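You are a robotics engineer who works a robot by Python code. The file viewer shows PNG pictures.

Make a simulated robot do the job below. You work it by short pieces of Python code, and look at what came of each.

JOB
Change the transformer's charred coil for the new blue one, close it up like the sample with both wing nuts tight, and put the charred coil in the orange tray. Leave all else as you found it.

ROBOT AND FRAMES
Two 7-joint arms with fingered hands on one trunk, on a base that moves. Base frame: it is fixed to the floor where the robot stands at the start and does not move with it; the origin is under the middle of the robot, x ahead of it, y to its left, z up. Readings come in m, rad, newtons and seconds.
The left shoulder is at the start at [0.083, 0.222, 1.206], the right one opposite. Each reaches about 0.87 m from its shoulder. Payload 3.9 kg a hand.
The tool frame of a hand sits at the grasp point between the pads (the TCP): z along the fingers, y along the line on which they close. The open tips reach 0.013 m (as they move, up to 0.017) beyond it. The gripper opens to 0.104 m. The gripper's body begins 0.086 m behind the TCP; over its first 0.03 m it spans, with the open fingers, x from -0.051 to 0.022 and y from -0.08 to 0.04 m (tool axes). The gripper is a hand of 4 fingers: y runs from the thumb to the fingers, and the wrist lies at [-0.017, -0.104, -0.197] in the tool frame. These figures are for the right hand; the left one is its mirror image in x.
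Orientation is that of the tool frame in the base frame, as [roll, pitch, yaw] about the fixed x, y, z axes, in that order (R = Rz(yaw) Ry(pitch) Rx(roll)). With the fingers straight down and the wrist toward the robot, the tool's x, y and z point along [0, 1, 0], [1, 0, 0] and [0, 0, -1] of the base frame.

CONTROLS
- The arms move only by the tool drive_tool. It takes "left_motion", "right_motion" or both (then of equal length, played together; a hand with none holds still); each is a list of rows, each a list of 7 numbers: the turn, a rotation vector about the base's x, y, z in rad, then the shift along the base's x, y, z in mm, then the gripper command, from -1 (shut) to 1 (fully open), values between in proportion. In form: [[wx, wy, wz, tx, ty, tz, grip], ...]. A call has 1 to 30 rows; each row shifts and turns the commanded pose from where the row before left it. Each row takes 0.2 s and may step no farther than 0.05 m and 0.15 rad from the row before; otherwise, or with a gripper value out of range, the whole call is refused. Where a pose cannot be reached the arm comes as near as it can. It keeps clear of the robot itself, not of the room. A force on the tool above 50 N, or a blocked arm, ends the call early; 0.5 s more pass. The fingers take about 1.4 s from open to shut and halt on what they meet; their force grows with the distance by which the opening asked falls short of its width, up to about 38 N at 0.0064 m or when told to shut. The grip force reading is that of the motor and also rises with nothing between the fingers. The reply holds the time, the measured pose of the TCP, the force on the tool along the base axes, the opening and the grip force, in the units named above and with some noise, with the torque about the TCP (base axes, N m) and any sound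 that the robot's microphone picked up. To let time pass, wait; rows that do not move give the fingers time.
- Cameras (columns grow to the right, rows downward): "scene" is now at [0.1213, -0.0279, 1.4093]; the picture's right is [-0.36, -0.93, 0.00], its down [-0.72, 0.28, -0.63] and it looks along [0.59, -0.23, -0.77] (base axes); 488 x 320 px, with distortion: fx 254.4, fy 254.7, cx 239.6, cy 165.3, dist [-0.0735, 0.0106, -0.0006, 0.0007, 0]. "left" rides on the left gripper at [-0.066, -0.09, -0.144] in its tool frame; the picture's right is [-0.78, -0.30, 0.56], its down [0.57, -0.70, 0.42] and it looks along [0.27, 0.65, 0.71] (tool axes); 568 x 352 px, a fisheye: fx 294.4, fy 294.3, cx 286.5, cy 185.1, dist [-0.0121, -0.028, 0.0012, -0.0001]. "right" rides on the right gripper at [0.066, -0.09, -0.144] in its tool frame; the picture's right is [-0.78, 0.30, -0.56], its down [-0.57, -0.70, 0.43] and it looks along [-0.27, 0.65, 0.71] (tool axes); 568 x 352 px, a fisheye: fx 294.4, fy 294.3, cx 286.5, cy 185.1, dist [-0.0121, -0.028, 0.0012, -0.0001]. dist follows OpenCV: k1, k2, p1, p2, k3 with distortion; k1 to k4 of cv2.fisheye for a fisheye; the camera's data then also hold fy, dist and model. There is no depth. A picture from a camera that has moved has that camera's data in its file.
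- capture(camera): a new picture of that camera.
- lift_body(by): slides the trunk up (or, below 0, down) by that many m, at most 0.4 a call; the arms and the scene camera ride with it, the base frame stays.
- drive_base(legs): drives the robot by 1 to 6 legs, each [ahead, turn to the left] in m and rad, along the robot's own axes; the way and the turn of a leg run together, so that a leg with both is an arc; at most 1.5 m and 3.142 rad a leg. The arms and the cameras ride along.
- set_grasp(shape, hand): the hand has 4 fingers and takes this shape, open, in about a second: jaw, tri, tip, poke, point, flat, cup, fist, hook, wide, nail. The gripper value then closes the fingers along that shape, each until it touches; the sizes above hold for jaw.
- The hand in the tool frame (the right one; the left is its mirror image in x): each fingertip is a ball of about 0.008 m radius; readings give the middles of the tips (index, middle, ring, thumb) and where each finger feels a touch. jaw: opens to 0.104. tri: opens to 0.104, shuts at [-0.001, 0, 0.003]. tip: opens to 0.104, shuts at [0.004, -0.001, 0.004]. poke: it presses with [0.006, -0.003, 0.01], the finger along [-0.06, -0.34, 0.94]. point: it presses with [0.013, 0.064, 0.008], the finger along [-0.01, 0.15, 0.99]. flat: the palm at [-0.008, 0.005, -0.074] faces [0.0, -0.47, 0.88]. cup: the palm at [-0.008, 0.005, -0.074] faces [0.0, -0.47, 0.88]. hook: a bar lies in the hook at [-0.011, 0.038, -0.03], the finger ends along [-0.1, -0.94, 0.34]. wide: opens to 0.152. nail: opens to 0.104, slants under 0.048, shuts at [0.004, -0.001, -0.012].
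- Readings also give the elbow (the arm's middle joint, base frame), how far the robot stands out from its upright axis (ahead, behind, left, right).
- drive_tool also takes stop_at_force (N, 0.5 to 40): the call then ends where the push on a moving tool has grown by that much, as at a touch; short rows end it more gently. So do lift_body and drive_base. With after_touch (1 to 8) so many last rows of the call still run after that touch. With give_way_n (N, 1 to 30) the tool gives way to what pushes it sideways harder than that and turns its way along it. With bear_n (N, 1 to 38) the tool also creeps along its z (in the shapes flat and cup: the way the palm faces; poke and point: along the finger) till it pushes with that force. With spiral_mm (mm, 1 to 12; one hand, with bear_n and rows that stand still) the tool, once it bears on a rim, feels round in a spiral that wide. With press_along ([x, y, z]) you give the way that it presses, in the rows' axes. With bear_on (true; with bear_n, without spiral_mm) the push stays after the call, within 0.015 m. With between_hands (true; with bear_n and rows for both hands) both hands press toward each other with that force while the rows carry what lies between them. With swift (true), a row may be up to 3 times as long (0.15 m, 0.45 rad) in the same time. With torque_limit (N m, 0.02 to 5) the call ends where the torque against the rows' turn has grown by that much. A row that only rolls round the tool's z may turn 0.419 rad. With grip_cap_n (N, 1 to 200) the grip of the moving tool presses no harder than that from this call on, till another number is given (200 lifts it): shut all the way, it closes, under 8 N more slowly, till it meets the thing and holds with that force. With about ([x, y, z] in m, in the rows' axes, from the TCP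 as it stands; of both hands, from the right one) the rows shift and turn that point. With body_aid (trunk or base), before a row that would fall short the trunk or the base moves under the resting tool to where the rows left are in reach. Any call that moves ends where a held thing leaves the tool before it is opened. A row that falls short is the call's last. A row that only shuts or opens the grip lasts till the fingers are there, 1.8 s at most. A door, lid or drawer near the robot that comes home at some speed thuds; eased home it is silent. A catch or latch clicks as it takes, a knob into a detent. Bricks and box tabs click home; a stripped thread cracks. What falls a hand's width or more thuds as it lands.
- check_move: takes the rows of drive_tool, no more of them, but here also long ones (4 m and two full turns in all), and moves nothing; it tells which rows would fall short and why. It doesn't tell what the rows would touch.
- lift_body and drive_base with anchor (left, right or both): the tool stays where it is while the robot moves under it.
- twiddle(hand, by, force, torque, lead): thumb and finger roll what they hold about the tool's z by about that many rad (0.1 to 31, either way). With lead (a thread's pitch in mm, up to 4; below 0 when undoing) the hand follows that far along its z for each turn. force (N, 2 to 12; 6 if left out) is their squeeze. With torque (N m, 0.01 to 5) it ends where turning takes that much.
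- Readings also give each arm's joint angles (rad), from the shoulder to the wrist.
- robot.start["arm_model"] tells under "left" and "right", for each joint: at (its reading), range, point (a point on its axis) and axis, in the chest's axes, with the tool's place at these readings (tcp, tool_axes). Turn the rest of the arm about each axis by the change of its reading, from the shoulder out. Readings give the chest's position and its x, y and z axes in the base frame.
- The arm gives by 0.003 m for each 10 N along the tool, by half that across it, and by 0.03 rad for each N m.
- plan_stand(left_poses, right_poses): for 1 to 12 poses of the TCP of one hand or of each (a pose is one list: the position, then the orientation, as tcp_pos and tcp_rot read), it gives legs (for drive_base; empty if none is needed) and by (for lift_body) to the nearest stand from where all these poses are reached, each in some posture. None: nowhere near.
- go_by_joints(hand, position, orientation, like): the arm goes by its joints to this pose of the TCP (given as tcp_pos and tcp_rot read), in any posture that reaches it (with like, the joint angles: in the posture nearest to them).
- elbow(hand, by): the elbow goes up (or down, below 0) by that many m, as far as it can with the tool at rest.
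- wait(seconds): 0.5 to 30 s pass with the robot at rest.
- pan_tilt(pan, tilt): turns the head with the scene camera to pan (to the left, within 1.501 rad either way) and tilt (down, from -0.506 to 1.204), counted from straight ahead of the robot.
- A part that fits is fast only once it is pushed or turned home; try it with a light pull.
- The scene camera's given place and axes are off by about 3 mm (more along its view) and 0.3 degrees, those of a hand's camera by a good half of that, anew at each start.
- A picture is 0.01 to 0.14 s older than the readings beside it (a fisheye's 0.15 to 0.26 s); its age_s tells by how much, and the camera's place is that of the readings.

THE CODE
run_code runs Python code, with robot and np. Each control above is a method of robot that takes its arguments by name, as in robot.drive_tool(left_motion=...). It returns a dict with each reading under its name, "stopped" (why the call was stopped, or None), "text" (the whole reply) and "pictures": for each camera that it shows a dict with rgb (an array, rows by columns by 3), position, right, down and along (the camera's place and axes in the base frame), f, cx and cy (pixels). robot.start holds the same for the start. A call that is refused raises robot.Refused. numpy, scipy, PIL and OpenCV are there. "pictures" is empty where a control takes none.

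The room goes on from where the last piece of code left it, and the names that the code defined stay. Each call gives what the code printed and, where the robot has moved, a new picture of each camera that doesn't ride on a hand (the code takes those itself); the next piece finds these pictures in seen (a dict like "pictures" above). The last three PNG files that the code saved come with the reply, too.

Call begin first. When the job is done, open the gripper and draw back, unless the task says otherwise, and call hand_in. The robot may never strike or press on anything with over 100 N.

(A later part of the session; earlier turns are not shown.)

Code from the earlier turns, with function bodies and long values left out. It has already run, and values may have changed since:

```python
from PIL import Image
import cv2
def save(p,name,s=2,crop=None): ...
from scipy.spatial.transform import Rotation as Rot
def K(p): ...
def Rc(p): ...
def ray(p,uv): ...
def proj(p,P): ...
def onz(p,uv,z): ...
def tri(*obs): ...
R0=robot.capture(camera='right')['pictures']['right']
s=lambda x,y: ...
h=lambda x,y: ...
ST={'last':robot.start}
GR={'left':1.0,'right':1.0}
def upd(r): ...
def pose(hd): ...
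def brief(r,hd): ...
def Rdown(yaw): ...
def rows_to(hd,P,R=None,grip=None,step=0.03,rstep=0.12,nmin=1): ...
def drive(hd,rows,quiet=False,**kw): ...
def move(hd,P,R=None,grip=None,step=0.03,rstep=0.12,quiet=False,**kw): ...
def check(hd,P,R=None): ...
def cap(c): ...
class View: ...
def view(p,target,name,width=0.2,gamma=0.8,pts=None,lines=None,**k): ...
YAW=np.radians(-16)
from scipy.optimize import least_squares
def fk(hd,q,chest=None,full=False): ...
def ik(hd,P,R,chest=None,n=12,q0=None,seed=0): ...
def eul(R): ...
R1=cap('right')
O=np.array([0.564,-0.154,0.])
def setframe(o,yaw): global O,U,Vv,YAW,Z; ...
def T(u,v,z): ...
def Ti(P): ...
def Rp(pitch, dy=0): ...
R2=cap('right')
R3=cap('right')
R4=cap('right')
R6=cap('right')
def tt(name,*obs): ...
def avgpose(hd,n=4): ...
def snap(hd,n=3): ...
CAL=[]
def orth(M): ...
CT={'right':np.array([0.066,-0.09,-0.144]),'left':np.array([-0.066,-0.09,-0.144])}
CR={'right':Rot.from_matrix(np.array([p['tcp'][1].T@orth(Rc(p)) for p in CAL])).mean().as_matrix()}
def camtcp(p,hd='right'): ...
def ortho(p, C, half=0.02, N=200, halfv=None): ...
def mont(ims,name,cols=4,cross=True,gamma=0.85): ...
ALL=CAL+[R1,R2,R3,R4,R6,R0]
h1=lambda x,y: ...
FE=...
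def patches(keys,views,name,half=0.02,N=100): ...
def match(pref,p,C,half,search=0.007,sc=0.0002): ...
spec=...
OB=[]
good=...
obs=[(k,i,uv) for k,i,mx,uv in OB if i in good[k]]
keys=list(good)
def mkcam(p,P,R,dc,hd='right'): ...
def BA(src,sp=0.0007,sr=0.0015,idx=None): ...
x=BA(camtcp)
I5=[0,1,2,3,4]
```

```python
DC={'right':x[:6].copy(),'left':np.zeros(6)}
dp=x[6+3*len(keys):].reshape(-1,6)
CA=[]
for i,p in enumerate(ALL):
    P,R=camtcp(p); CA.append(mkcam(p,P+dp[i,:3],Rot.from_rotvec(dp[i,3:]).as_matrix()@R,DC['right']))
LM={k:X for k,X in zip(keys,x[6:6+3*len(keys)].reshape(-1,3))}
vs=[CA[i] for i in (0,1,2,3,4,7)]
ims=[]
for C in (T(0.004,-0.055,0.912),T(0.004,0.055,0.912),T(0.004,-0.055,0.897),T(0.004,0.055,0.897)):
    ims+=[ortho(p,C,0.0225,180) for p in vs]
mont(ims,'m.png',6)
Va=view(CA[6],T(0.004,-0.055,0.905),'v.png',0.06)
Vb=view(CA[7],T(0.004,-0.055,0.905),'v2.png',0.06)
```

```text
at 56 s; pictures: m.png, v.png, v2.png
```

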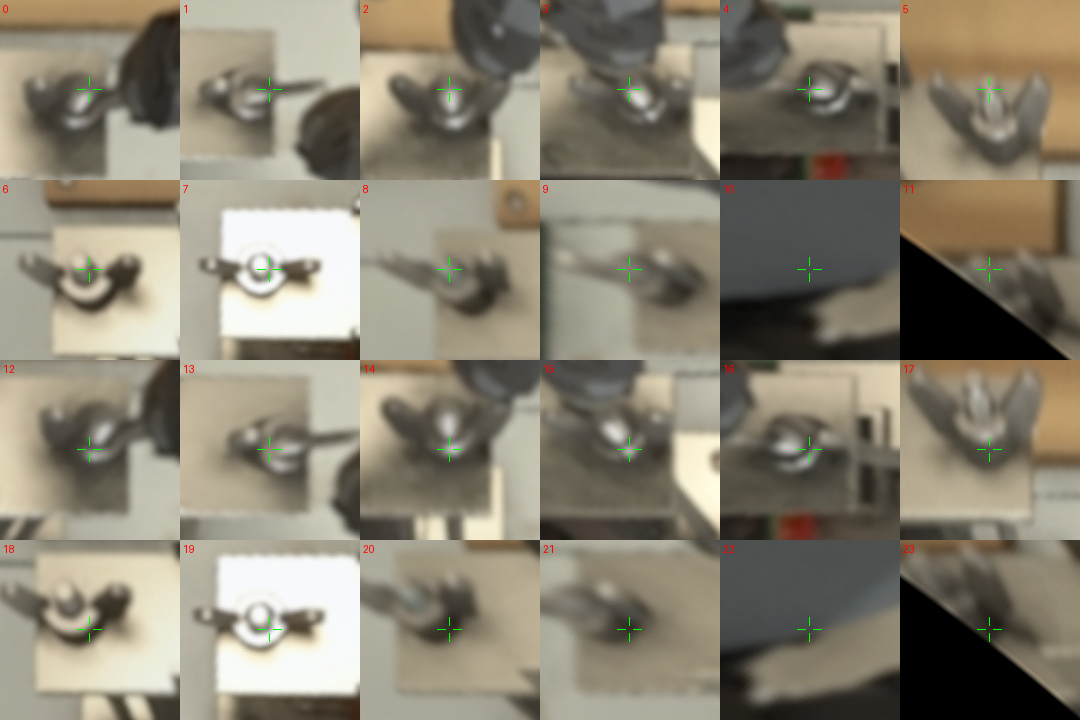

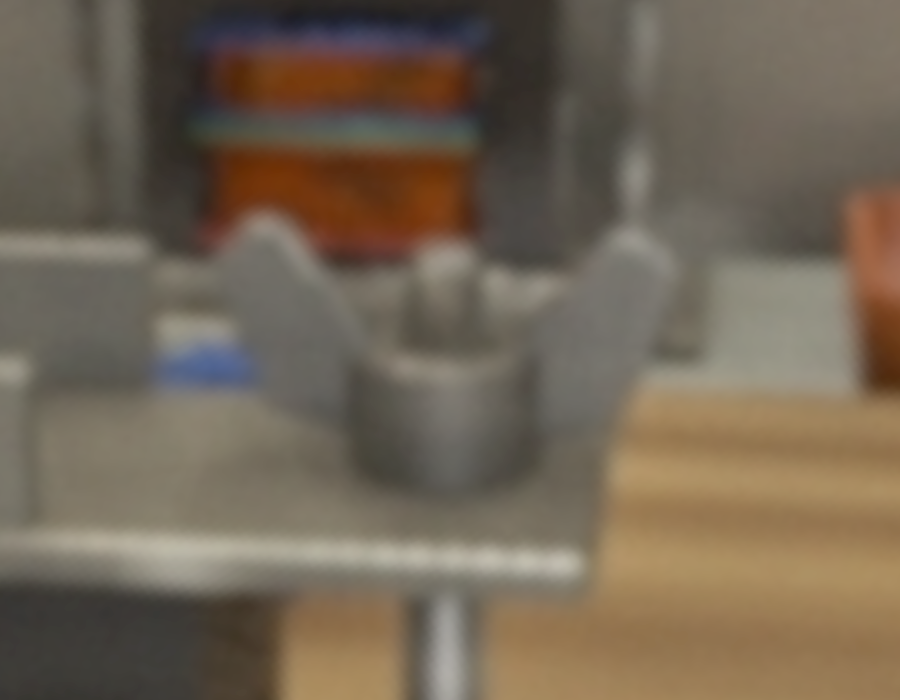

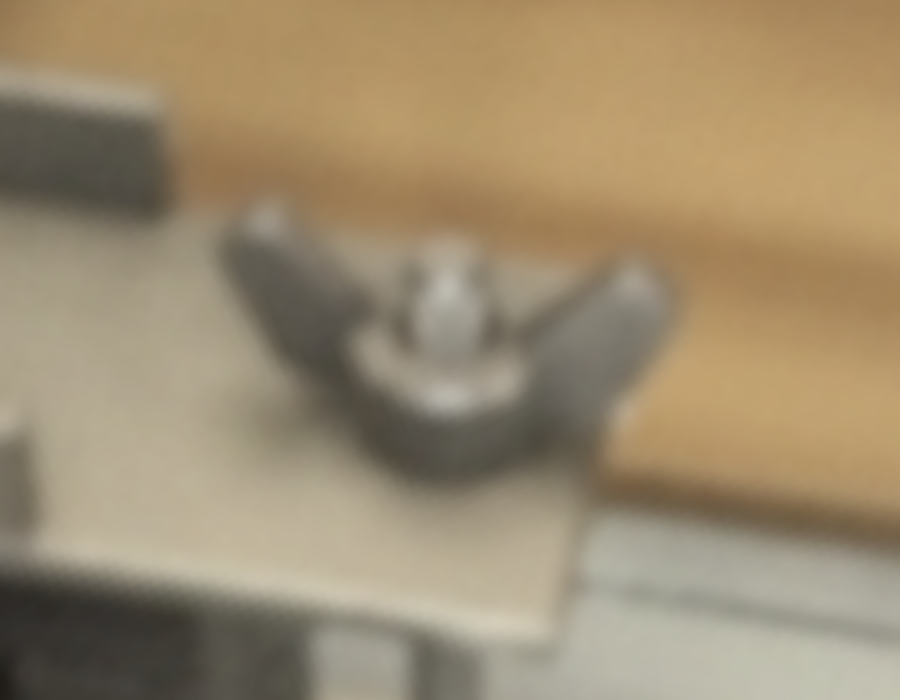

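```python
setframe(T(0.0045,0.0005,0),YAW); print(O)
SV=0.056
CMD={}
def est(hd,p=None):
    if p is None:
        p=cap(hd); P1,R1_=pose(hd); P2,R2_=fk(hd,ST['last'][hd+'_joint angles'])
    else: P1,R1_=p['tcp']; P2,R2_=p['fk']
    P3,R3_=camtcp(p.get('raw',p),hd)
    return 0.3*P1+0.3*P2+0.4*P3, Rot.from_matrix(np.array([R1_,R2_,R3_])).mean().as_matrix()
def shot(hd='right',n=3):
    p=snap(hd,n); P,R=est(hd,p); q=mkcam(p,P,R,DC[hd],hd); q['raw']=p; q['est']=(P,R); return q
def sync(hd='right'):
    CMD[hd]=est(hd); return CMD[hd]
def showp(hd='right',P=None,R=None):
    if P is None: P,R=est(hd)
    Rl=np.array([U,Vv,Z])@R
    return 'T %s dy %.3f tilt %s'%(np.round(Ti(P)*1000,1),np.arctan2(Rl[1,1],Rl[0,1]),np.round(Rl[:2,2],3))
def rep(r,hd='right'):
    F=np.array(r[hd+'_contact_force']); Tq=np.array(r[hd+'_ft_torque']); M=np.array([U,Vv,Z])
    print(hd[0],'t%.0f'%r['time'],showp(hd),'F',np.round(M@F,1),'Tq',np.round(M@Tq,3),'gap %.1f'%(r[hd+'_finger_gap']*1000),'gf',r[hd+'_gripper_force'],'STOP: '+str(r['stopped']) if r['stopped'] else '')
    known=('time:','left_','right_','trunk','robot x','stands out','chest','head pan','right joints allow','left joints allow')
    for l in r['text'].split('\n'):
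        if not l.startswith(known) or (l.startswith(hd+'_') and ('touch' in l or 'mean' in l)): print('   |',l)
def go(P=None,R=None,grip=None,hd='right',step=0.03,rstep=0.12,nmin=1,quiet=False,hold=0,**kw):
    p0,R0_=CMD[hd]
    P=p0 if P is None else np.array(P,float); R=R0_ if R is None else R
    d=P-p0; w=Rot.from_matrix(R@R0_.T).as_rotvec()
    n=int(max(nmin,np.ceil(np.linalg.norm(d)/step-1e-6),np.ceil(np.linalg.norm(w)/rstep-1e-6)))
    g=GR[hd] if grip is None else grip
    rows=[[*map(float,w/n),*map(float,d*1000/n),float(g)] for _ in range(n)]+[[0,0,0,0,0,0,float(g)]]*hold
    for i in range(0,len(rows),30):
        r=upd(robot.drive_tool(**{hd+'_motion':rows[i:i+30]},**kw))
        bad=r['stopped'] or 'out of reach' in r['text']
        if bad: break
    GR[hd]=g
    if bad or any(k in kw for k in ('bear_n','give_way_n')): sync(hd)
    else: CMD[hd]=(P,R)
    if not quiet or bad: rep(r,hd)
    return r
def rel(du=0,dv=0,dz=0,hd='right',**kw):
    return go(CMD[hd][0]+(du*U+dv*Vv+dz*Z)/1000,hd=hd,**kw)
def gval(gap): return gap/52.-1
def wt(s=0.5,hd='right'):
    r=upd(robot.wait(seconds=s)); rep(r,hd); return r
HUB=np.array([-0.001,0.0013,0.0035])   # hub centre in the tool frame, tri grasp
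def tcp_for(C,R,off=HUB): return np.array(C)-R@off
sync()
go(T(0,-SV,0.96),Rp(0,1.0)); go(T(0,-SV,0.96),Rp(0,0))
r=upd(robot.set_grasp(shape='tri',hand='right'))
go(grip=gval(20))
go(tcp_for(T(0,-SV,0.93),Rp(0)),step=0.01)
p=shot(); print(p['tips'])
def tipsw(p): P,R=p['est']; return P+p['tips']@R.T
view(p,T(0,-SV,0.915),'v.png',0.09,pts=[T(0,-SV,0.912),*tipsw(p)[[0,1,3]]])
print(ST['last']['text'])
```

```text
[ 0.5615 -0.1582  0.    ]
r t59 T [ -0.8 -56.7 958.6] dy 1.000 tilt [-0.001 -0.001] F [-0.4 -1.5 -0.5] Tq [ 0.008 -0.029  0.01 ] gap 10.2 gf 0.0 
r t61 T [ -1.6 -55.3 959. ] dy -0.002 tilt [-0.001  0.007] F [-0.8  0.3  0.5] Tq [-0.003 -0.063  0.02 ] gap 10.2 gf 0.1 
r t64 T [ -1.5 -55.3 959.2] dy 0.001 tilt [-0.001  0.006] F [ 0.3 -0.4  0.2] Tq [ 0.001 -0.041 -0.02 ] gap 19.7 gf 0.1 
   | right_mean force: [0.16, -0.13, -0.13]
r t65 T [ -1.  -55.9 932.6] dy 0.000 tilt [-0.001  0.005] F [ 0.3 -0.6 -0.6] Tq [ 0.016  0.015 -0.02 ] gap 22.1 gf 0.1 
[[ 0.0083  0.0184  0.0037]
 [-0.0108  0.0185  0.0042]
 [-0.0294 -0.0062 -0.0545]
 [ 0.0005 -0.0182  0.0012]]
time: 65.4
left_tcp_pos: [0.5927, 0.1284, 1.0897]
left_tcp_rot: [-3.14, 0.0, 1.57]
left_contact_force: [-0.3, -0.4, 0.0]
left_mean force: [-0.25, -0.08, -0.23]
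left_ft_torque: [-0.02, 0.03, 0.0]
left_finger_gap: 0.1038
left_gripper_force: 0.1
left_shape: jaw
left_fingertips: [[-0.0116, 0.0588, 0.0028], [0.0119, 0.0602, 0.0041], [0.0358, 0.0604, 0.0001], [-0.0005, -0.0604, 0.0009]]
left_joint angles: [0.672, 0.637, -0.548, 2.028, 0.489, -1.689, 0.874]
left_elbow: [0.2755, 0.3577, 1.1079]
right_tcp_pos: [0.5453, -0.2121, 0.9323]
right_tcp_rot: [-3.14, -0.005, 1.291]
right_contact_force: [0.4, -0.3, -0.1]
right_mean force: [0.04, 0.18, 0.08]
right_ft_torque: [0.01, -0.02, -0.04]
right_finger_gap: 0.0221
right_gripper_force: 0.0
right_shape: tri
right_fingertips: [[0.0083, 0.0184, 0.0037], [-0.0108, 0.0185, 0.0042], [-0.0294, -0.0062, -0.0545], [0.0005, -0.0182, 0.0012]]
right_joint angles: [0.613, 1.155, -1.077, 2.117, 0.407, -1.267, 1.538]
right_elbow: [0.2127, -0.462, 1.1788]
trunk travel left (down, up): [-0.725, 0.215]
robot x, y, heading: [-0.0024, -0.0006, 0.004]
stands out: [0.67, 0.235, 0.435, 0.53]
chest position: [0.0006, 0.0002, 1.2727]
chest axes: [[1.0, 0.0, -0.0002], [0.0, 1.0, 0.0001], [0.0002, -0.0001, 1.0]]
head pan, tilt: [-0.372, 0.885]
at 65 s; pictures: scene, v.png
```

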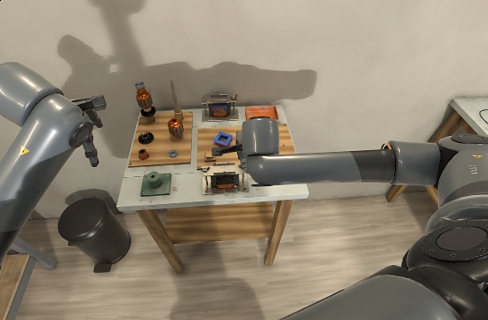

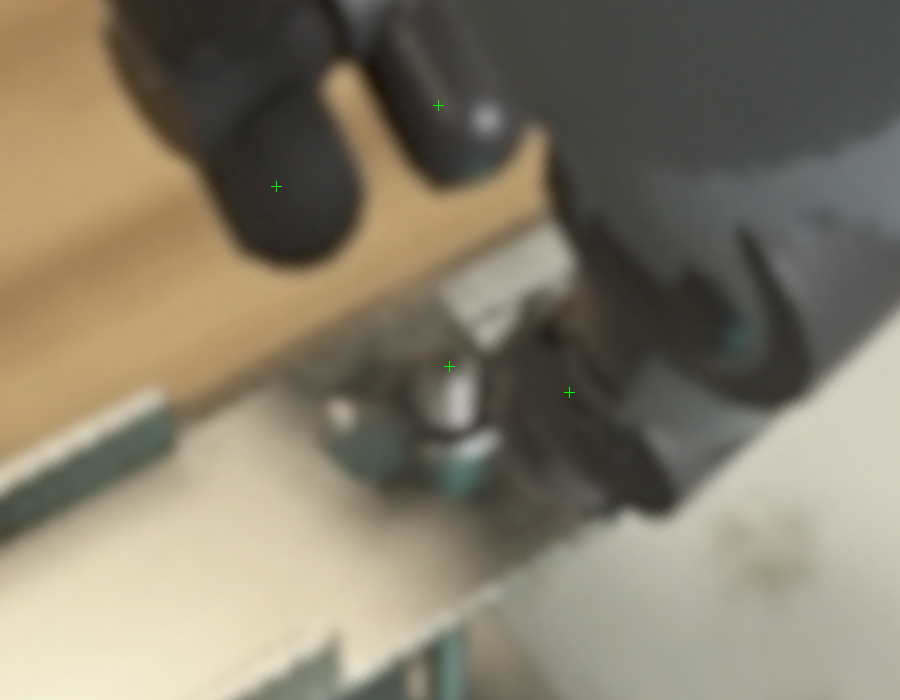

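```python
go(tcp_for(T(0,-SV,0.912),Rp(0)),grip=gval(17),step=0.006,stop_at_force=4)
r=rel(dz=-12,step=0.001,stop_at_force=3)
wt(); print(ST['last']['right_fingertips'])
p=shot()
view(p,T(0,-SV,0.905),'v.png',0.09,pts=[T(0,-SV,0.912),*tipsw(p)[[0,1,3]]]); print([Ti(a) for a in tipsw(p)])
```

```text
r t66 T [  0.1 -55.1 914.7] dy 0.001 tilt [-0.002  0.005] F [-0.8  0.5  0.3] Tq [-0.004  0.051  0.   ] gap 16.2 gf 0.0 
r t69 T [ -1.5 -55.1 910.3] dy -0.000 tilt [-0.     0.005] F [ 0.5  1.  -0.1] Tq [-0.022  0.004  0.02 ] gap 18.2 gf 0.1 STOP: stopped in row 8 (right hand): the force on the tool changed by as much as was asked; the commanded pose now lies on the row's line, as far along as the tool got
   | right_touch: [[0.0131, 0.0176, 0.0137], -, -, -]
   | stopped in row 8 (right hand): the force on the tool changed by as much as was asked; the commanded pose now lies on the row's line, as far along as the tool got
r t69 T [ -1.3 -55.1 911.3] dy -0.000 tilt [0.002 0.006] F [-0.8  1.1  1.4] Tq [0.029 0.008 0.   ] gap 17.2 gf 0.1 
   | right_mean force: [-0.32, -0.14, 0.94]
   | right_touch: [[0.0137, 0.017, 0.0127], -, -, -]
[[0.0081, 0.0165, 0.0038], [-0.0115, 0.016, 0.0043], [-0.0294, -0.0062, -0.0545], [-0.0003, -0.0173, 0.0029]]
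[array([ 0.0152, -0.0472,  0.907 ]), array([ 0.0147, -0.0668,  0.9064]), array([-0.0075, -0.085 ,  0.9651]), array([-0.0186, -0.0556,  0.9079])]
at 70 s; pictures: scene, v.png
```

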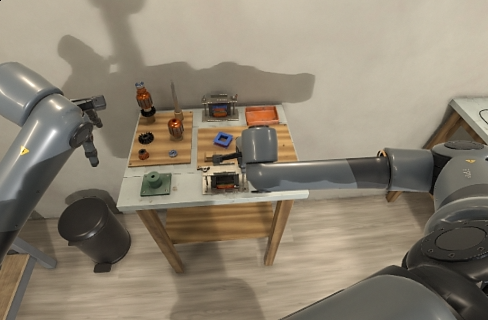

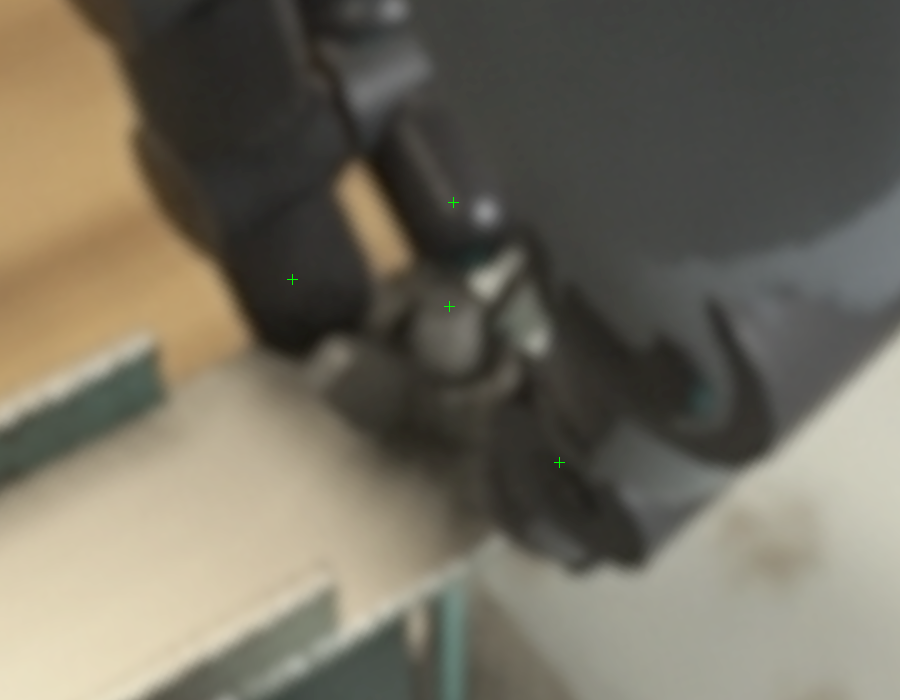

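```python
rel(dz=1.0,quiet=True)
r=go(grip=-1,grip_cap_n=10,hold=2)
wt(1); print(ST['last']['right_fingertips'])
p=shot()
view(p,T(0,-SV,0.905),'v.png',0.09,pts=[T(0,-SV,0.912),*tipsw(p)[[0,1,3]]]); print([Ti(a) for a in tipsw(p)])
```

```text
r t72 T [ -0.5 -54.1 912.1] dy 0.002 tilt [-0.     0.008] F [ 2.7 -0.2  0.7] Tq [0.041 0.001 0.02 ] gap 6.2 gf 9.9 
   | right_mean force: [1.22, 0.16, 0.58]
   | right_touch: [[0.0044, 0.0061, 0.0043], [-0.0105, 0.005, 0.0046], -, [-0.0004, -0.0051, 0.0051]]
r t73 T [ -0.5 -54.1 912.2] dy 0.002 tilt [-0.     0.008] F [1.8 1.4 1.5] Tq [ 0.025 -0.014  0.03 ] gap 6.1 gf 10.0 
   | right_mean force: [2.5, 0.53, 1.29]
   | right_touch: [[0.0042, 0.0066, 0.0057], [-0.01, 0.0043, 0.0031], -, [-0.0003, -0.0058, 0.0059]]
[[0.0081, 0.0094, 0.0036], [-0.0114, 0.0094, 0.0048], [-0.0299, -0.0048, -0.0644], [0.0, -0.0117, 0.0026]]
[array([ 0.0089, -0.046 ,  0.9087]), array([ 0.0089, -0.0655,  0.9073]), array([-0.0052, -0.0845,  0.9764]), array([-0.0122, -0.0541,  0.9096])]
at 73 s; pictures: scene, v.png
```

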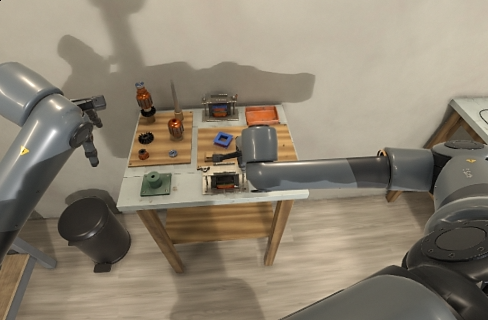

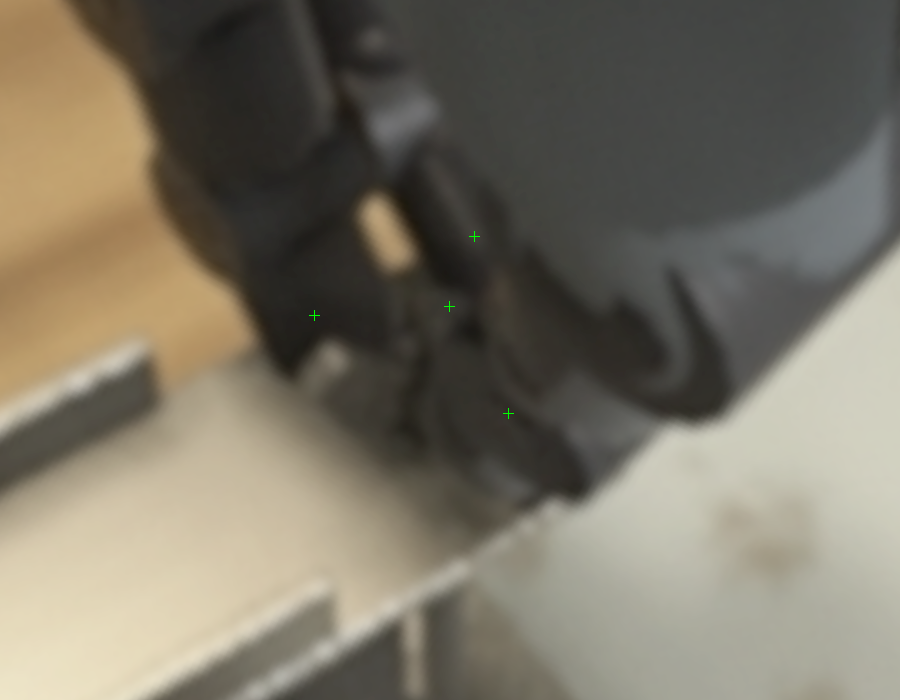

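```python
HUB=np.array([0.0,0.0012,0.0035])
rel(du=0.5,quiet=True)
r=go(grip=-1,grip_cap_n=20,hold=3)
def turn(dyaw,dz=0,hd='right',rstep=0.12,quiet=False,off=None,hold=0,**kw):
    # turn about the vertical through the hub point
    off=HUB if off is None else off
    p0,R0_=CMD[hd]; C=p0+R0_@off; n=int(max(1,np.ceil(abs(dyaw)/rstep-1e-6))); rows=[]; pp=p0
    for i in range(1,n+1):
        R=Rot.from_euler('z',dyaw*i/n).as_matrix()@R0_; P=C+Z*dz/1000*i/n-R@off
        rows.append([0,0,float(dyaw/n),*map(float,(P-pp)*1000),float(GR[hd])]); pp=P
    rows+=[[0,0,0,0,0,0,float(GR[hd])]]*hold
    for i in range(0,len(rows),30):
        r=upd(robot.drive_tool(**{hd+'_motion':rows[i:i+30]},**kw)); bad=r['stopped'] or 'out of reach' in r['text']
        if bad: break
    if bad or any(k in kw for k in ('bear_n','give_way_n')): sync(hd)
    else: CMD[hd]=(P,R)
    if not quiet or bad: rep(r,hd)
    return r
for i in range(8):
    r=turn(0.05)
    if abs(r['right_ft_torque'][2])>0.5: break
print(r['right_fingertips'])
```

```text
r t75 T [ -0.6 -53.3 914.2] dy 0.002 tilt [0.002 0.007] F [2.5 2.2 5.7] Tq [ 0.037 -0.021  0.05 ] gap 3.4 gf 19.5 
   | right_mean force: [2.8, 1.35, 4.39]
   | right_touch: [[0.0074, 0.0024, 0.0045], [-0.0102, 0.0037, 0.0054], -, [0.0002, -0.0021, 0.0036]]
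r t75 T [  0.1 -54.4 913.8] dy 0.056 tilt [-0.002  0.005] F [1.9 2.7 5.4] Tq [-0.018  0.026 -0.01 ] gap 2.9 gf 20.0 
   | right_touch: [[0.0069, 0.0039, 0.0043], [-0.0083, 0.0035, 0.0052], -, [0.0, -0.0015, 0.0043]]
r t76 T [ -0.4 -54.2 914.9] dy 0.100 tilt [0.002 0.007] F [2.4 0.8 3.9] Tq [ 0.019  0.006 -0.04 ] gap 2.8 gf 19.9 
   | right_touch: [[0.0082, 0.0044, 0.0043], [-0.0095, 0.0026, 0.0057], -, [-0.0001, -0.0024, 0.0042]]
r t76 T [ -0.4 -54.  914.7] dy 0.148 tilt [0.004 0.001] F [2.5 1.8 3.3] Tq [ 0.028 -0.023 -0.09 ] gap 2.8 gf 19.8 
   | right_touch: [[0.0082, 0.0046, 0.0037], [-0.0082, 0.0023, 0.0071], -, [0.0001, -0.0023, 0.0036]]
r t77 T [ -1.1 -54.2 913.9] dy 0.201 tilt [0.001 0.004] F [2.9 4.1 4.2] Tq [ 0.006 -0.019 -0.09 ] gap 3.6 gf 20.2 
   | right_touch: [[0.0079, 0.0042, 0.0038], [-0.008, 0.0023, 0.0066], -, [0.0005, -0.0016, 0.0033]]
r t78 T [ -1.1 -55.1 914.2] dy 0.248 tilt [-0.003  0.005] F [2.8 2.3 4. ] Tq [ 0.029  0.008 -0.08 ] gap 3.4 gf 19.9 
   | right_touch: [[0.0082, 0.0035, 0.0041], [-0.0084, 0.0017, 0.0074], -, [0.0, -0.0021, 0.0027]]
r t78 T [ -1.  -55.1 914.9] dy 0.298 tilt [-0.001  0.005] F [2.6 2.  1.9] Tq [-0.038 -0.011 -0.07 ] gap 3.0 gf 19.6 
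   | right_touch: [[0.0083, 0.0044, 0.0042], [-0.0101, 0.0008, 0.0027], -, [-0.0015, -0.0012, 0.0031]]
r t79 T [  0.5 -56.  914.6] dy 0.349 tilt [0.002 0.006] F [1.4 1.1 3.4] Tq [-0.019 -0.006 -0.06 ] gap 2.4 gf 19.7 
   | right_touch: [[0.0082, 0.0047, 0.0034], [-0.01, -0.0002, 0.0023], -, [-0.0016, -0.0026, 0.0027]]
r t79 T [  1.2 -57.4 915.1] dy 0.398 tilt [0.002 0.004] F [ 2.7 -2.2  5.1] Tq [ 0.01 -0.07 -0.04] gap 2.8 gf 19.5 
   | right_touch: [[0.0042, 0.0074, 0.011], [-0.0101, -0.002, 0.0017], -, [-0.0011, -0.0023, 0.0028]]
[[0.0074, 0.0059, 0.0027], [-0.0109, 0.0037, 0.002], [-0.0294, -0.0041, -0.0647], [-0.0019, -0.0058, 0.0013]]
at 79 s; pictures: scene
```

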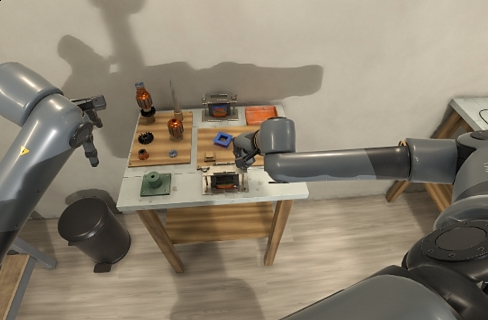

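```python
p=shot(); view(p,T(0,-SV,0.905),'v0.png',0.07)
go(grip=gval(20),hold=1)
rel(dz=25,step=0.008)
go(tcp_for(T(0,-SV,0.94),Rp(0)),Rp(0))
p=shot()
view(p,T(0,-SV,0.905),'v.png',0.07,pts=[T(0,-SV,0.912)])
mont([ortho(p,T(0,-SV,0.913),0.025,400),ortho(CA[0],T(0,-SV,0.913),0.025,400)],'m.png')
```

```text
r t82 T [  1.3 -57.4 914.9] dy 0.398 tilt [0.003 0.004] F [-0.5 -0.1 -0.3] Tq [ 0.004  0.022 -0.01 ] gap 20.5 gf 0.0 
   | right_mean force: [-0.2, -0.38, 0.51]
r t83 T [ -2.  -56.5 937.3] dy 0.400 tilt [-0.005 -0.002] F [1.3 0.5 1.2] Tq [ 0.003 -0.01  -0.03 ] gap 20.6 gf 0.0 
r t84 T [ -3.5 -55.  945. ] dy -0.002 tilt [-0.002 -0.001] F [ 0.  -0.5 -0.3] Tq [-0.052 -0.036  0.02 ] gap 20.6 gf 0.1
at 85 s; pictures: scene, v0.png, v.png, m.png
```

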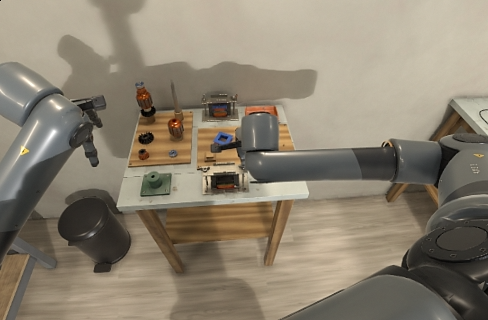

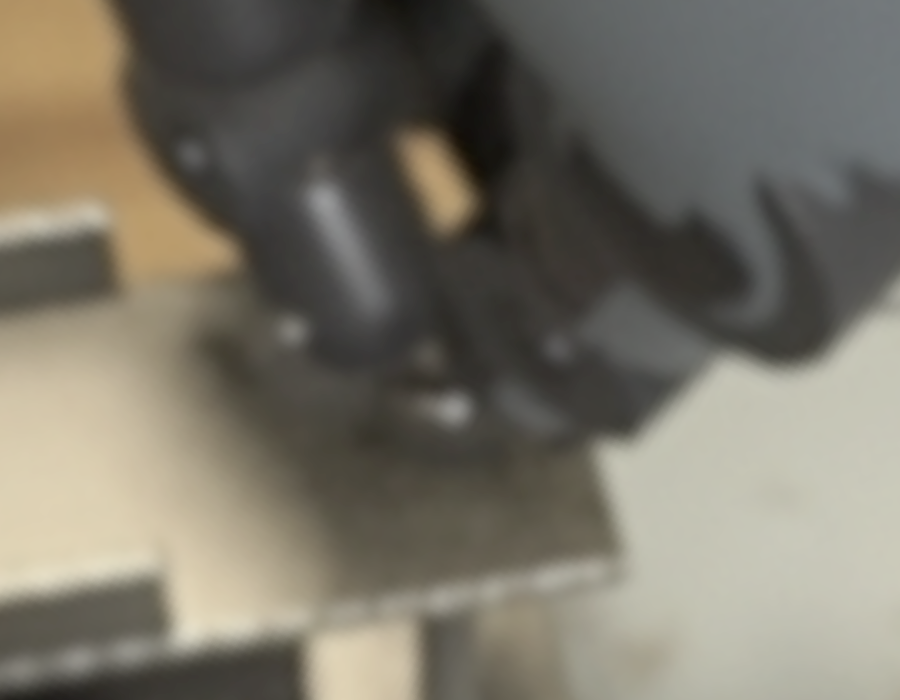

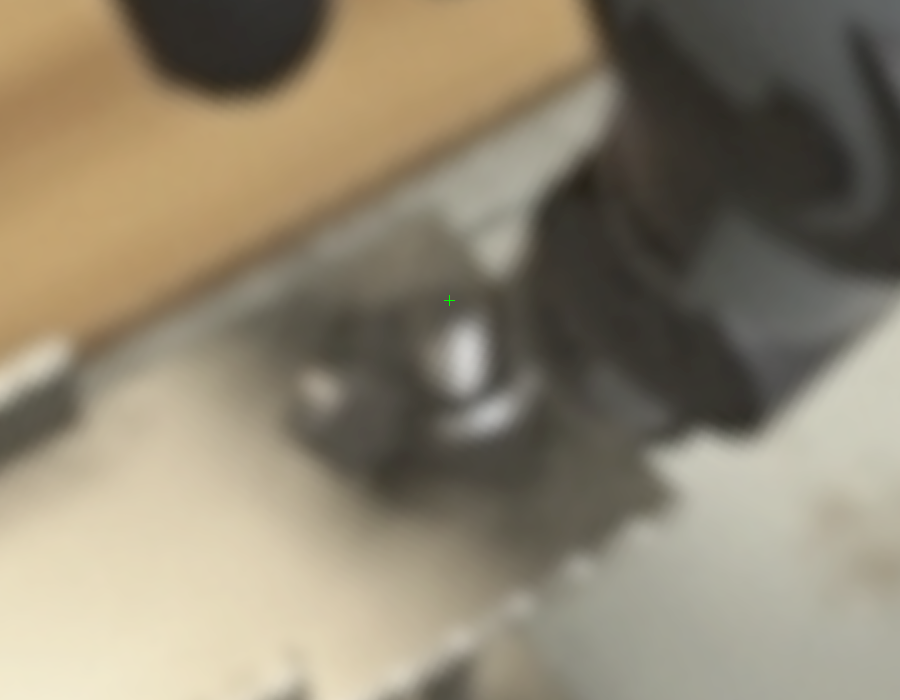

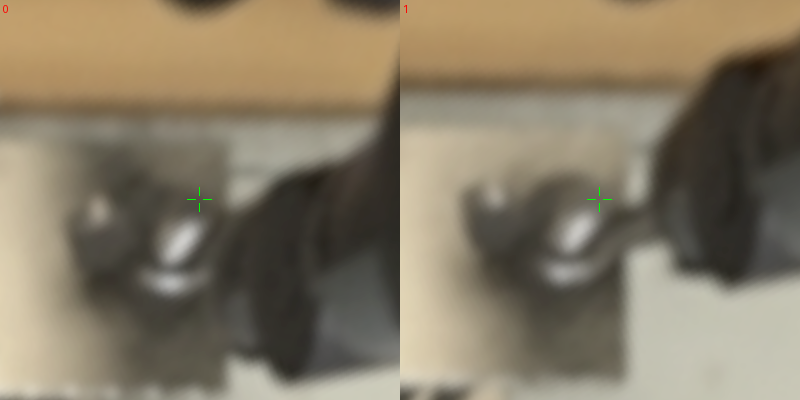

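```python
p=snap('left'); CR['left']=p['tcp'][1].T@orth(Rc(p)); print(CR['left'].T)
Mx=np.diag([-1,1,1.]); CR['left']=Mx@CR['right']@Mx; print(CR['left'].T)
sync('left')
check('left',T(-0.04,0.135,1.0),Rp(0.8))
go(T(-0.04,0.135,1.0),Rp(0.8),grip=-0.9,hd='left')
check('left',T(-0.04,0.125,0.915),Rp(0.8))
go(T(-0.04,0.125,0.915),Rp(0.8),hd='left',stop_at_force=6)
pl=shot('left'); save(pl,'l.png')
view(pl,T(0,-SV,0.915),'v.png',0.10,pts=[T(0,-SV,0.912),*tipsw(shot())[[0,1,3]]])
```

```text
[[-0.7773 -0.2946  0.5559]
 [ 0.5704 -0.7027  0.4252]
 [ 0.2654  0.6476  0.7143]]
[[-0.7759 -0.2966  0.5568]
 [ 0.5724 -0.702   0.4237]
 [ 0.2653  0.6474  0.7145]]
every row is in reach
left fingertips at the last pose, as now bent (base frame): [[0.6, -0.04, 1.04], [0.607, -0.018, 1.04], [0.611, 0.006, 1.043], [0.522, -0.005, 0.956]]
l t87 T [-39.8 135.2 997.7] dy 0.003 tilt [0.718 0.   ] F [0.2 0.9 0.2] Tq [-0.007 -0.012  0.04 ] gap 5.7 gf 0.2 
every row is in reach
left fingertips at the last pose, as now bent (base frame): [[0.562, -0.035, 0.92], [0.568, -0.018, 0.922], [0.574, 0.0, 0.925], [0.554, -0.027, 0.914]]
l t91 T [-40.6 125.9 915.7] dy 0.005 tilt [ 0.717 -0.001] F [-0.5 -1.  -1.3] Tq [ 0.012 -0.007  0.05 ] gap 4.8 gf 0.0
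at 92 s; pictures: scene, l.png, v.png
```

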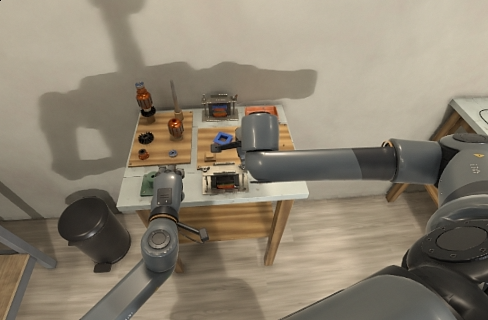

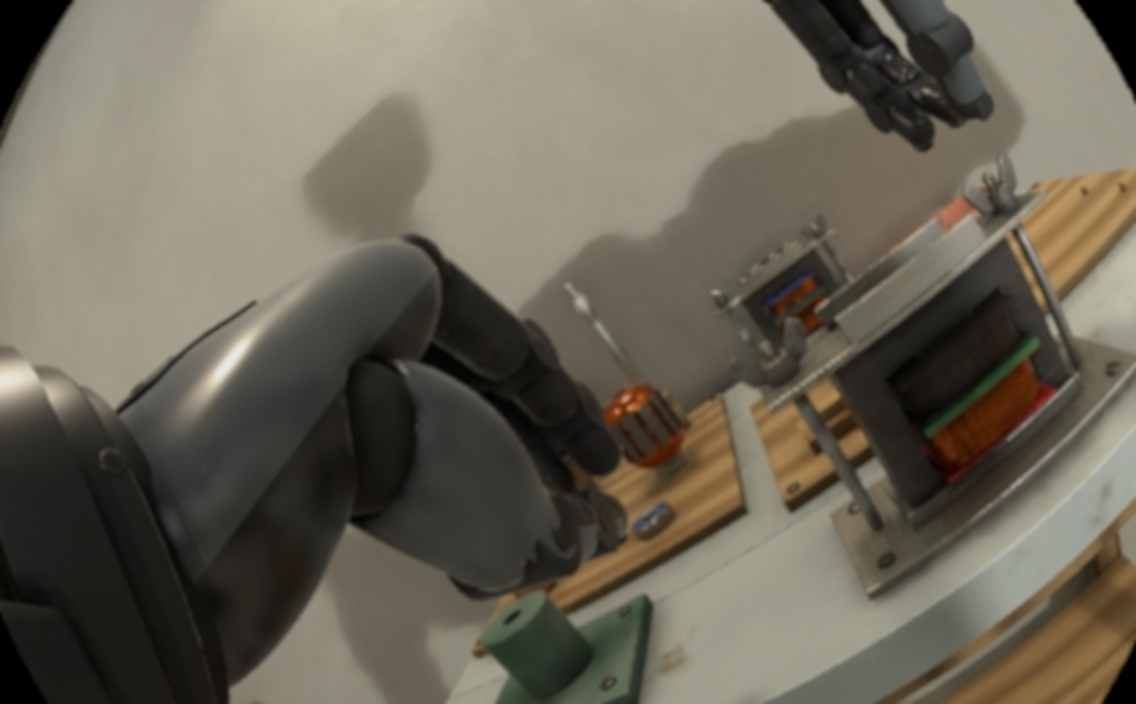

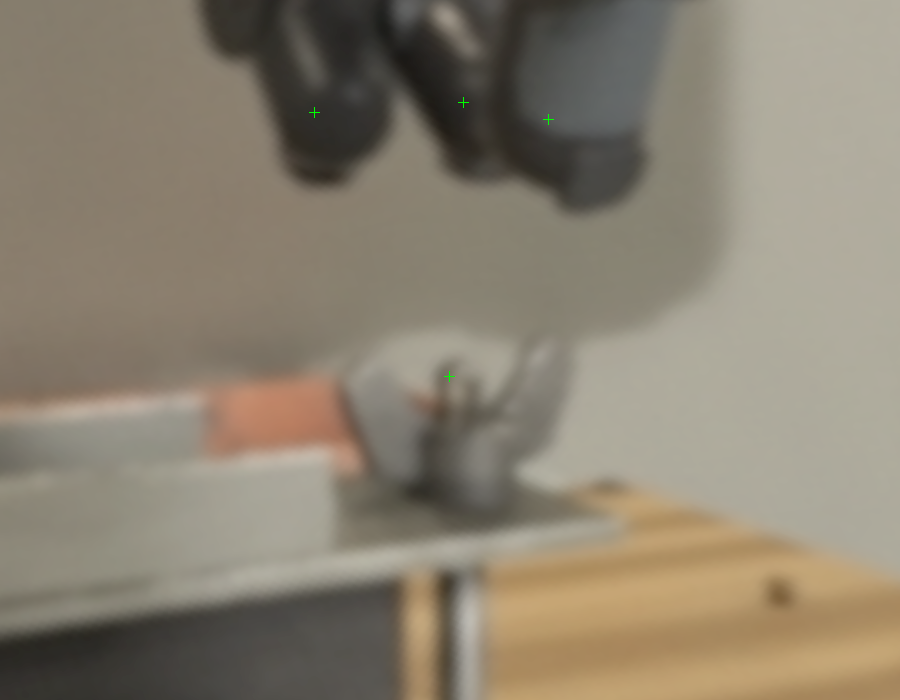

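```python
r=upd(robot.set_grasp(shape='tip',hand='right'))
go(grip=gval(16),grip_cap_n=200,hold=1); print(ST['last']['right_fingertips'])
HUB=np.array([0.004,-0.0003,0.0035])
sync()
def both(C,name,w=0.07,pts=None):
    pl=shot('left'); pr=shot('right')
    a=View(pl,C,w,W=560,H=520); b=View(pr,C,w,W=560,H=520)
    a.save('_a.jpg',pts=pts); b.save('_b.jpg',pts=pts)
    W=Image.new('RGB',(1120,520)); W.paste(Image.open('_a.jpg'),(0,0)); W.paste(Image.open('_b.jpg'),(560,0)); W.save(name)
    return pl,pr,a.c,b.c
go(tcp_for(T(0,-SV,0.925),Rp(0,0.0)),Rp(0,0.0))
go(tcp_for(T(0,-SV,0.909),Rp(0,0.0)),step=0.002,stop_at_force=3)
pl,pr,_,_=both(T(0,-SV,0.908),'b.png'); print([Ti(a) for a in tipsw(pr)[[0,3]]])
```

```text
r t95 T [ -2.7 -55.1 944.7] dy 0.001 tilt [-0.002 -0.002] F [ 0.2  0.5 -0.4] Tq [ 0.003 -0.01  -0.01 ] gap 17.0 gf 0.0 
   | right_mean force: [-0.02, 0.1, -0.06]
[[0.0068, 0.0149, 0.0042], [-0.0109, -0.0031, -0.0461], [-0.0291, -0.0068, -0.0539], [-0.0006, -0.0171, 0.0032]]
r t96 T [ -0.8 -54.4 928.8] dy 0.001 tilt [-0.003 -0.002] F [-0.3 -0.4  0.2] Tq [-0.008  0.029 -0.03 ] gap 16.9 gf 0.1 
r t98 T [ -0.3 -55.  912.2] dy 0.002 tilt [-0.002 -0.001] F [-0.2 -0.5  0. ] Tq [ 0.001 -0.041  0.   ] gap 16.9 gf 0.0 
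[array([ 0.0147, -0.0483,  0.9082]), array([-0.0173, -0.0558,  0.9092])]
at 99 s; pictures: scene, b.png
```

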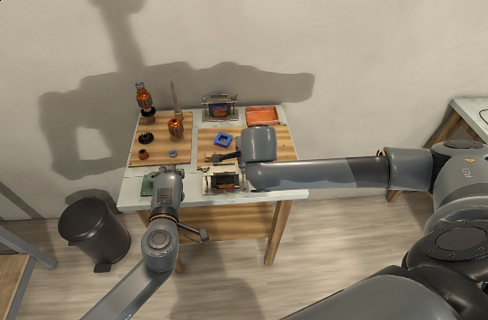

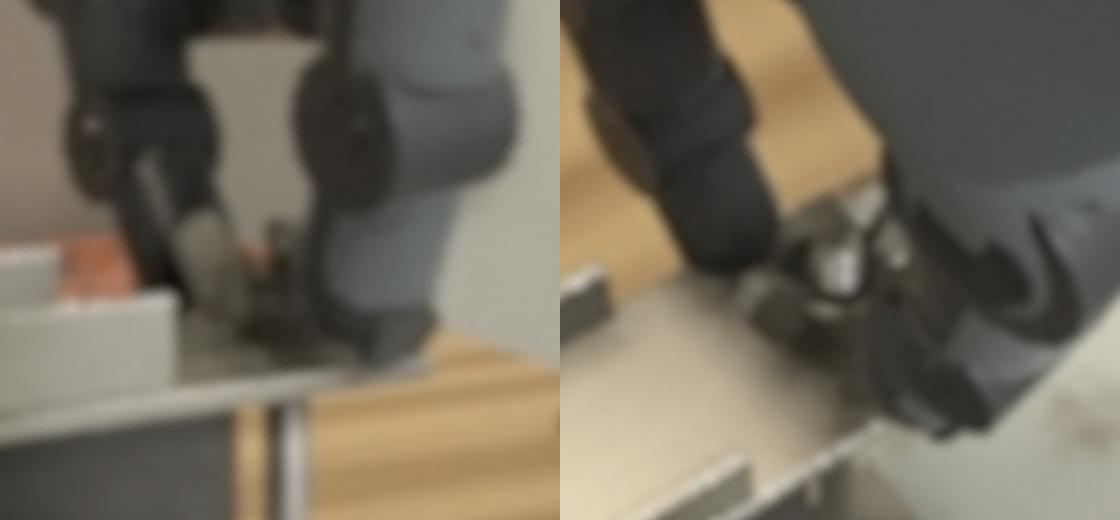

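```python
HUB=np.array([0.0035,-0.001,0.0035])
def tcp_for(C,R,off=None): return np.array(C)-R@(HUB if off is None else off)
go(tcp_for(T(0,-SV,0.909),Rp(0,0.0)),step=0.002,stop_at_force=3)
turn(0.3)
for i in range(12):
    r=turn(0.06)
    if abs(r['right_ft_torque'][2])>0.3 or np.linalg.norm(r['right_contact_force'])>15: break
print(r['right_fingertips'])
pl,pr,_,_=both(T(0,-SV,0.908),'b.png')
```

```text
r t100 T [  1.7 -59.3 913.2] dy 0.002 tilt [-0.002 -0.002] F [0.1 0.3 0.5] Tq [-0.007 -0.012 -0.02 ] gap 16.9 gf 0.0 
r t100 T [  3.  -58.  912.6] dy 0.304 tilt [0.001 0.002] F [-0.8 -0.6  0.5] Tq [0.016 0.015 0.04 ] gap 16.9 gf 0.1 
r t101 T [  3.1 -58.3 911.9] dy 0.357 tilt [0.001 0.002] F [ 0.5  0.  -0.3] Tq [0.038 0.011 0.   ] gap 16.9 gf 0.1 
r t101 T [  3.7 -58.7 911.8] dy 0.419 tilt [0.002 0.002] F [-0.2 -0.4  1. ] Tq [0.007 0.012 0.02 ] gap 16.9 gf 0.0 
r t102 T [  3.2 -58.7 912.7] dy 0.485 tilt [0.    0.001] F [-0.6  0.1 -0.4] Tq [0.001 0.032 0.   ] gap 16.9 gf 0.0 
r t102 T [  3.7 -59.4 911.4] dy 0.536 tilt [-0.001  0.   ] F [ 0.5  0.  -0.6] Tq [ 0.006 -0.019  0.   ] gap 16.9 gf 0.1 
r t103 T [  4.3 -58.2 911.2] dy 0.600 tilt [ 0.001 -0.   ] F [ 0.3 -0.3  0.2] Tq [-0.012  0.007  0.02 ] gap 16.9 gf 0.1 
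r t104 T [  4.2 -57.3 911.7] dy 0.663 tilt [0. 0.] F [ 0.  -0.1  0. ] Tq [0.033 0.03  0.03 ] gap 16.9 gf 0.2 
r t104 T [  4.3 -58.2 911.8] dy 0.717 tilt [ 0.001 -0.001] F [-0.  -0.2 -0.2] Tq [-0.029 -0.008 -0.03 ] gap 16.9 gf 0.0 
r t105 T [  4.7 -56.5 912.4] dy 0.780 tilt [ 0.001 -0.   ] F [ 0.1  0.1 -0.6] Tq [0.01  0.003 0.   ] gap 16.9 gf 0.0 
r t105 T [  4.6 -56.9 912. ] dy 0.841 tilt [ 0.002 -0.001] F [-0.4  0.5 -0.1] Tq [-0.01  -0.003  0.   ] gap 16.9 gf 0.0 
   | right_touch: [-, -, -, [-0.0044, -0.0107, 0.0033]]
r t106 T [  5.3 -57.2 911.8] dy 0.899 tilt [ 0.    -0.001] F [-0.4  0.3  1.1] Tq [-0.028  0.023 -0.04 ] gap 18.3 gf 0.9 
   | right_touch: [[0.0131, 0.0098, 0.0041], -, -, [-0.0057, -0.0119, 0.0038]]
r t107 T [  5.  -57.2 912.4] dy 0.959 tilt [0.002 0.001] F [0.3 0.5 0.6] Tq [-0.011  0.038 -0.08 ] gap 16.1 gf 7.6 
   | right_touch: [[0.0105, 0.0069, 0.0041], -, -, [-0.0034, -0.009, 0.0021]]
r t107 T [  5.  -56.5 912.6] dy 1.018 tilt [0.003 0.001] F [-0.3  0.   0.8] Tq [-0.025 -0.059 -0.07 ] gap 14.3 gf 1.3 
   | right_touch: [[0.0122, 0.0084, 0.0039], -, -, [-0.0041, -0.0096, 0.0027]]
[[0.008, 0.013, 0.0039], [-0.0102, -0.0024, -0.0537], [-0.0294, -0.0068, -0.0615], [0.0013, -0.0165, 0.003]]
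at 108 s; pictures: scene, b.png
```

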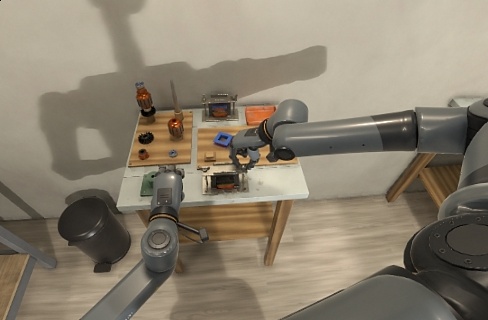

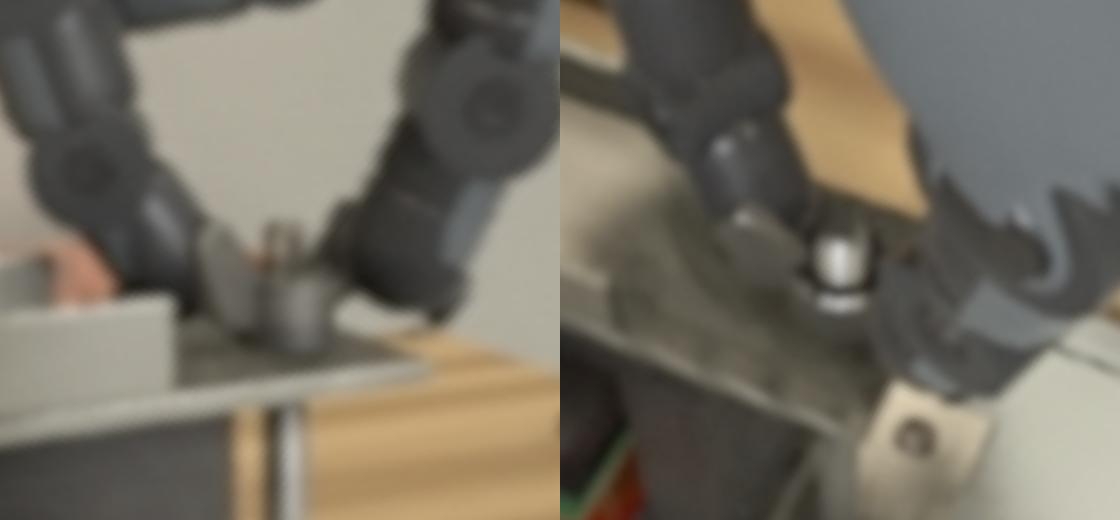

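```python
PL0=pl
for i in range(6):
    r=turn(0.4,rstep=0.08,dz=0.1)
    if abs(r['right_ft_torque'][2])>0.25 or np.linalg.norm(r['right_contact_force'])>8: break
print(r['right_joint angles'])
pl,pr,_,_=both(T(0,-SV,0.908),'b.png')
```

```text
r t110 T [  5.5 -55.1 912. ] dy 1.419 tilt [0.006 0.002] F [0.5 0.1 0.8] Tq [ 0.023 -0.045 -0.05 ] gap 15.5 gf 0.5 
   | right_touch: [[0.0125, 0.0103, 0.0048], -, -, [-0.0036, -0.0123, 0.0028]]
r t111 T [  3.8 -53.7 911.9] dy 1.821 tilt [0.001 0.002] F [1.6 0.1 0.1] Tq [-0.014 -0.025 -0.03 ] gap 15.4 gf 0.6 
   | right_touch: [[0.0116, 0.0107, 0.0046], -, -, [-0.0048, -0.0114, 0.003]]
r t113 T [  3.1 -53.  911.8] dy 2.219 tilt [-0.  0.] F [-0.1  1.6  0.4] Tq [-0.008  0.029 -0.06 ] gap 15.4 gf 0.9 
   | right_touch: [[0.0121, 0.0106, 0.0039], -, -, [-0.0058, -0.0108, 0.003]]
r t114 T [  1.6 -52.2 912.6] dy 2.618 tilt [-0.001  0.006] F [-0.2  0.2  0.2] Tq [-0.007  0.06  -0.01 ] gap 15.4 gf 1.1 
   | right_touch: [[0.0117, 0.0098, 0.0043], -, -, [-0.0055, -0.011, 0.0036]]
r t115 T [  0.4 -51.8 912. ] dy 3.020 tilt [-0.001  0.003] F [-0.4 -0.1  0.5] Tq [-0.015  0.016  0.   ] gap 15.4 gf 1.4 
   | right_touch: [[0.0123, 0.0111, 0.0035], -, -, [-0.0046, -0.011, 0.0032]]
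r t117 T [ -1.4 -52.1 911.8] dy -2.866 tilt [-0.005 -0.002] F [-0.2 -0.7 -0.3] Tq [-0.032  0.001 -0.02 ] gap 15.4 gf 0.5 
   | right_touch: [[0.0118, 0.0106, 0.0038], -, -, [-0.005, -0.0113, 0.0022]]
[1.187, 0.716, -1.312, 1.182, 1.857, -1.831, -2.436]
at 118 s; pictures: scene, b.png
```

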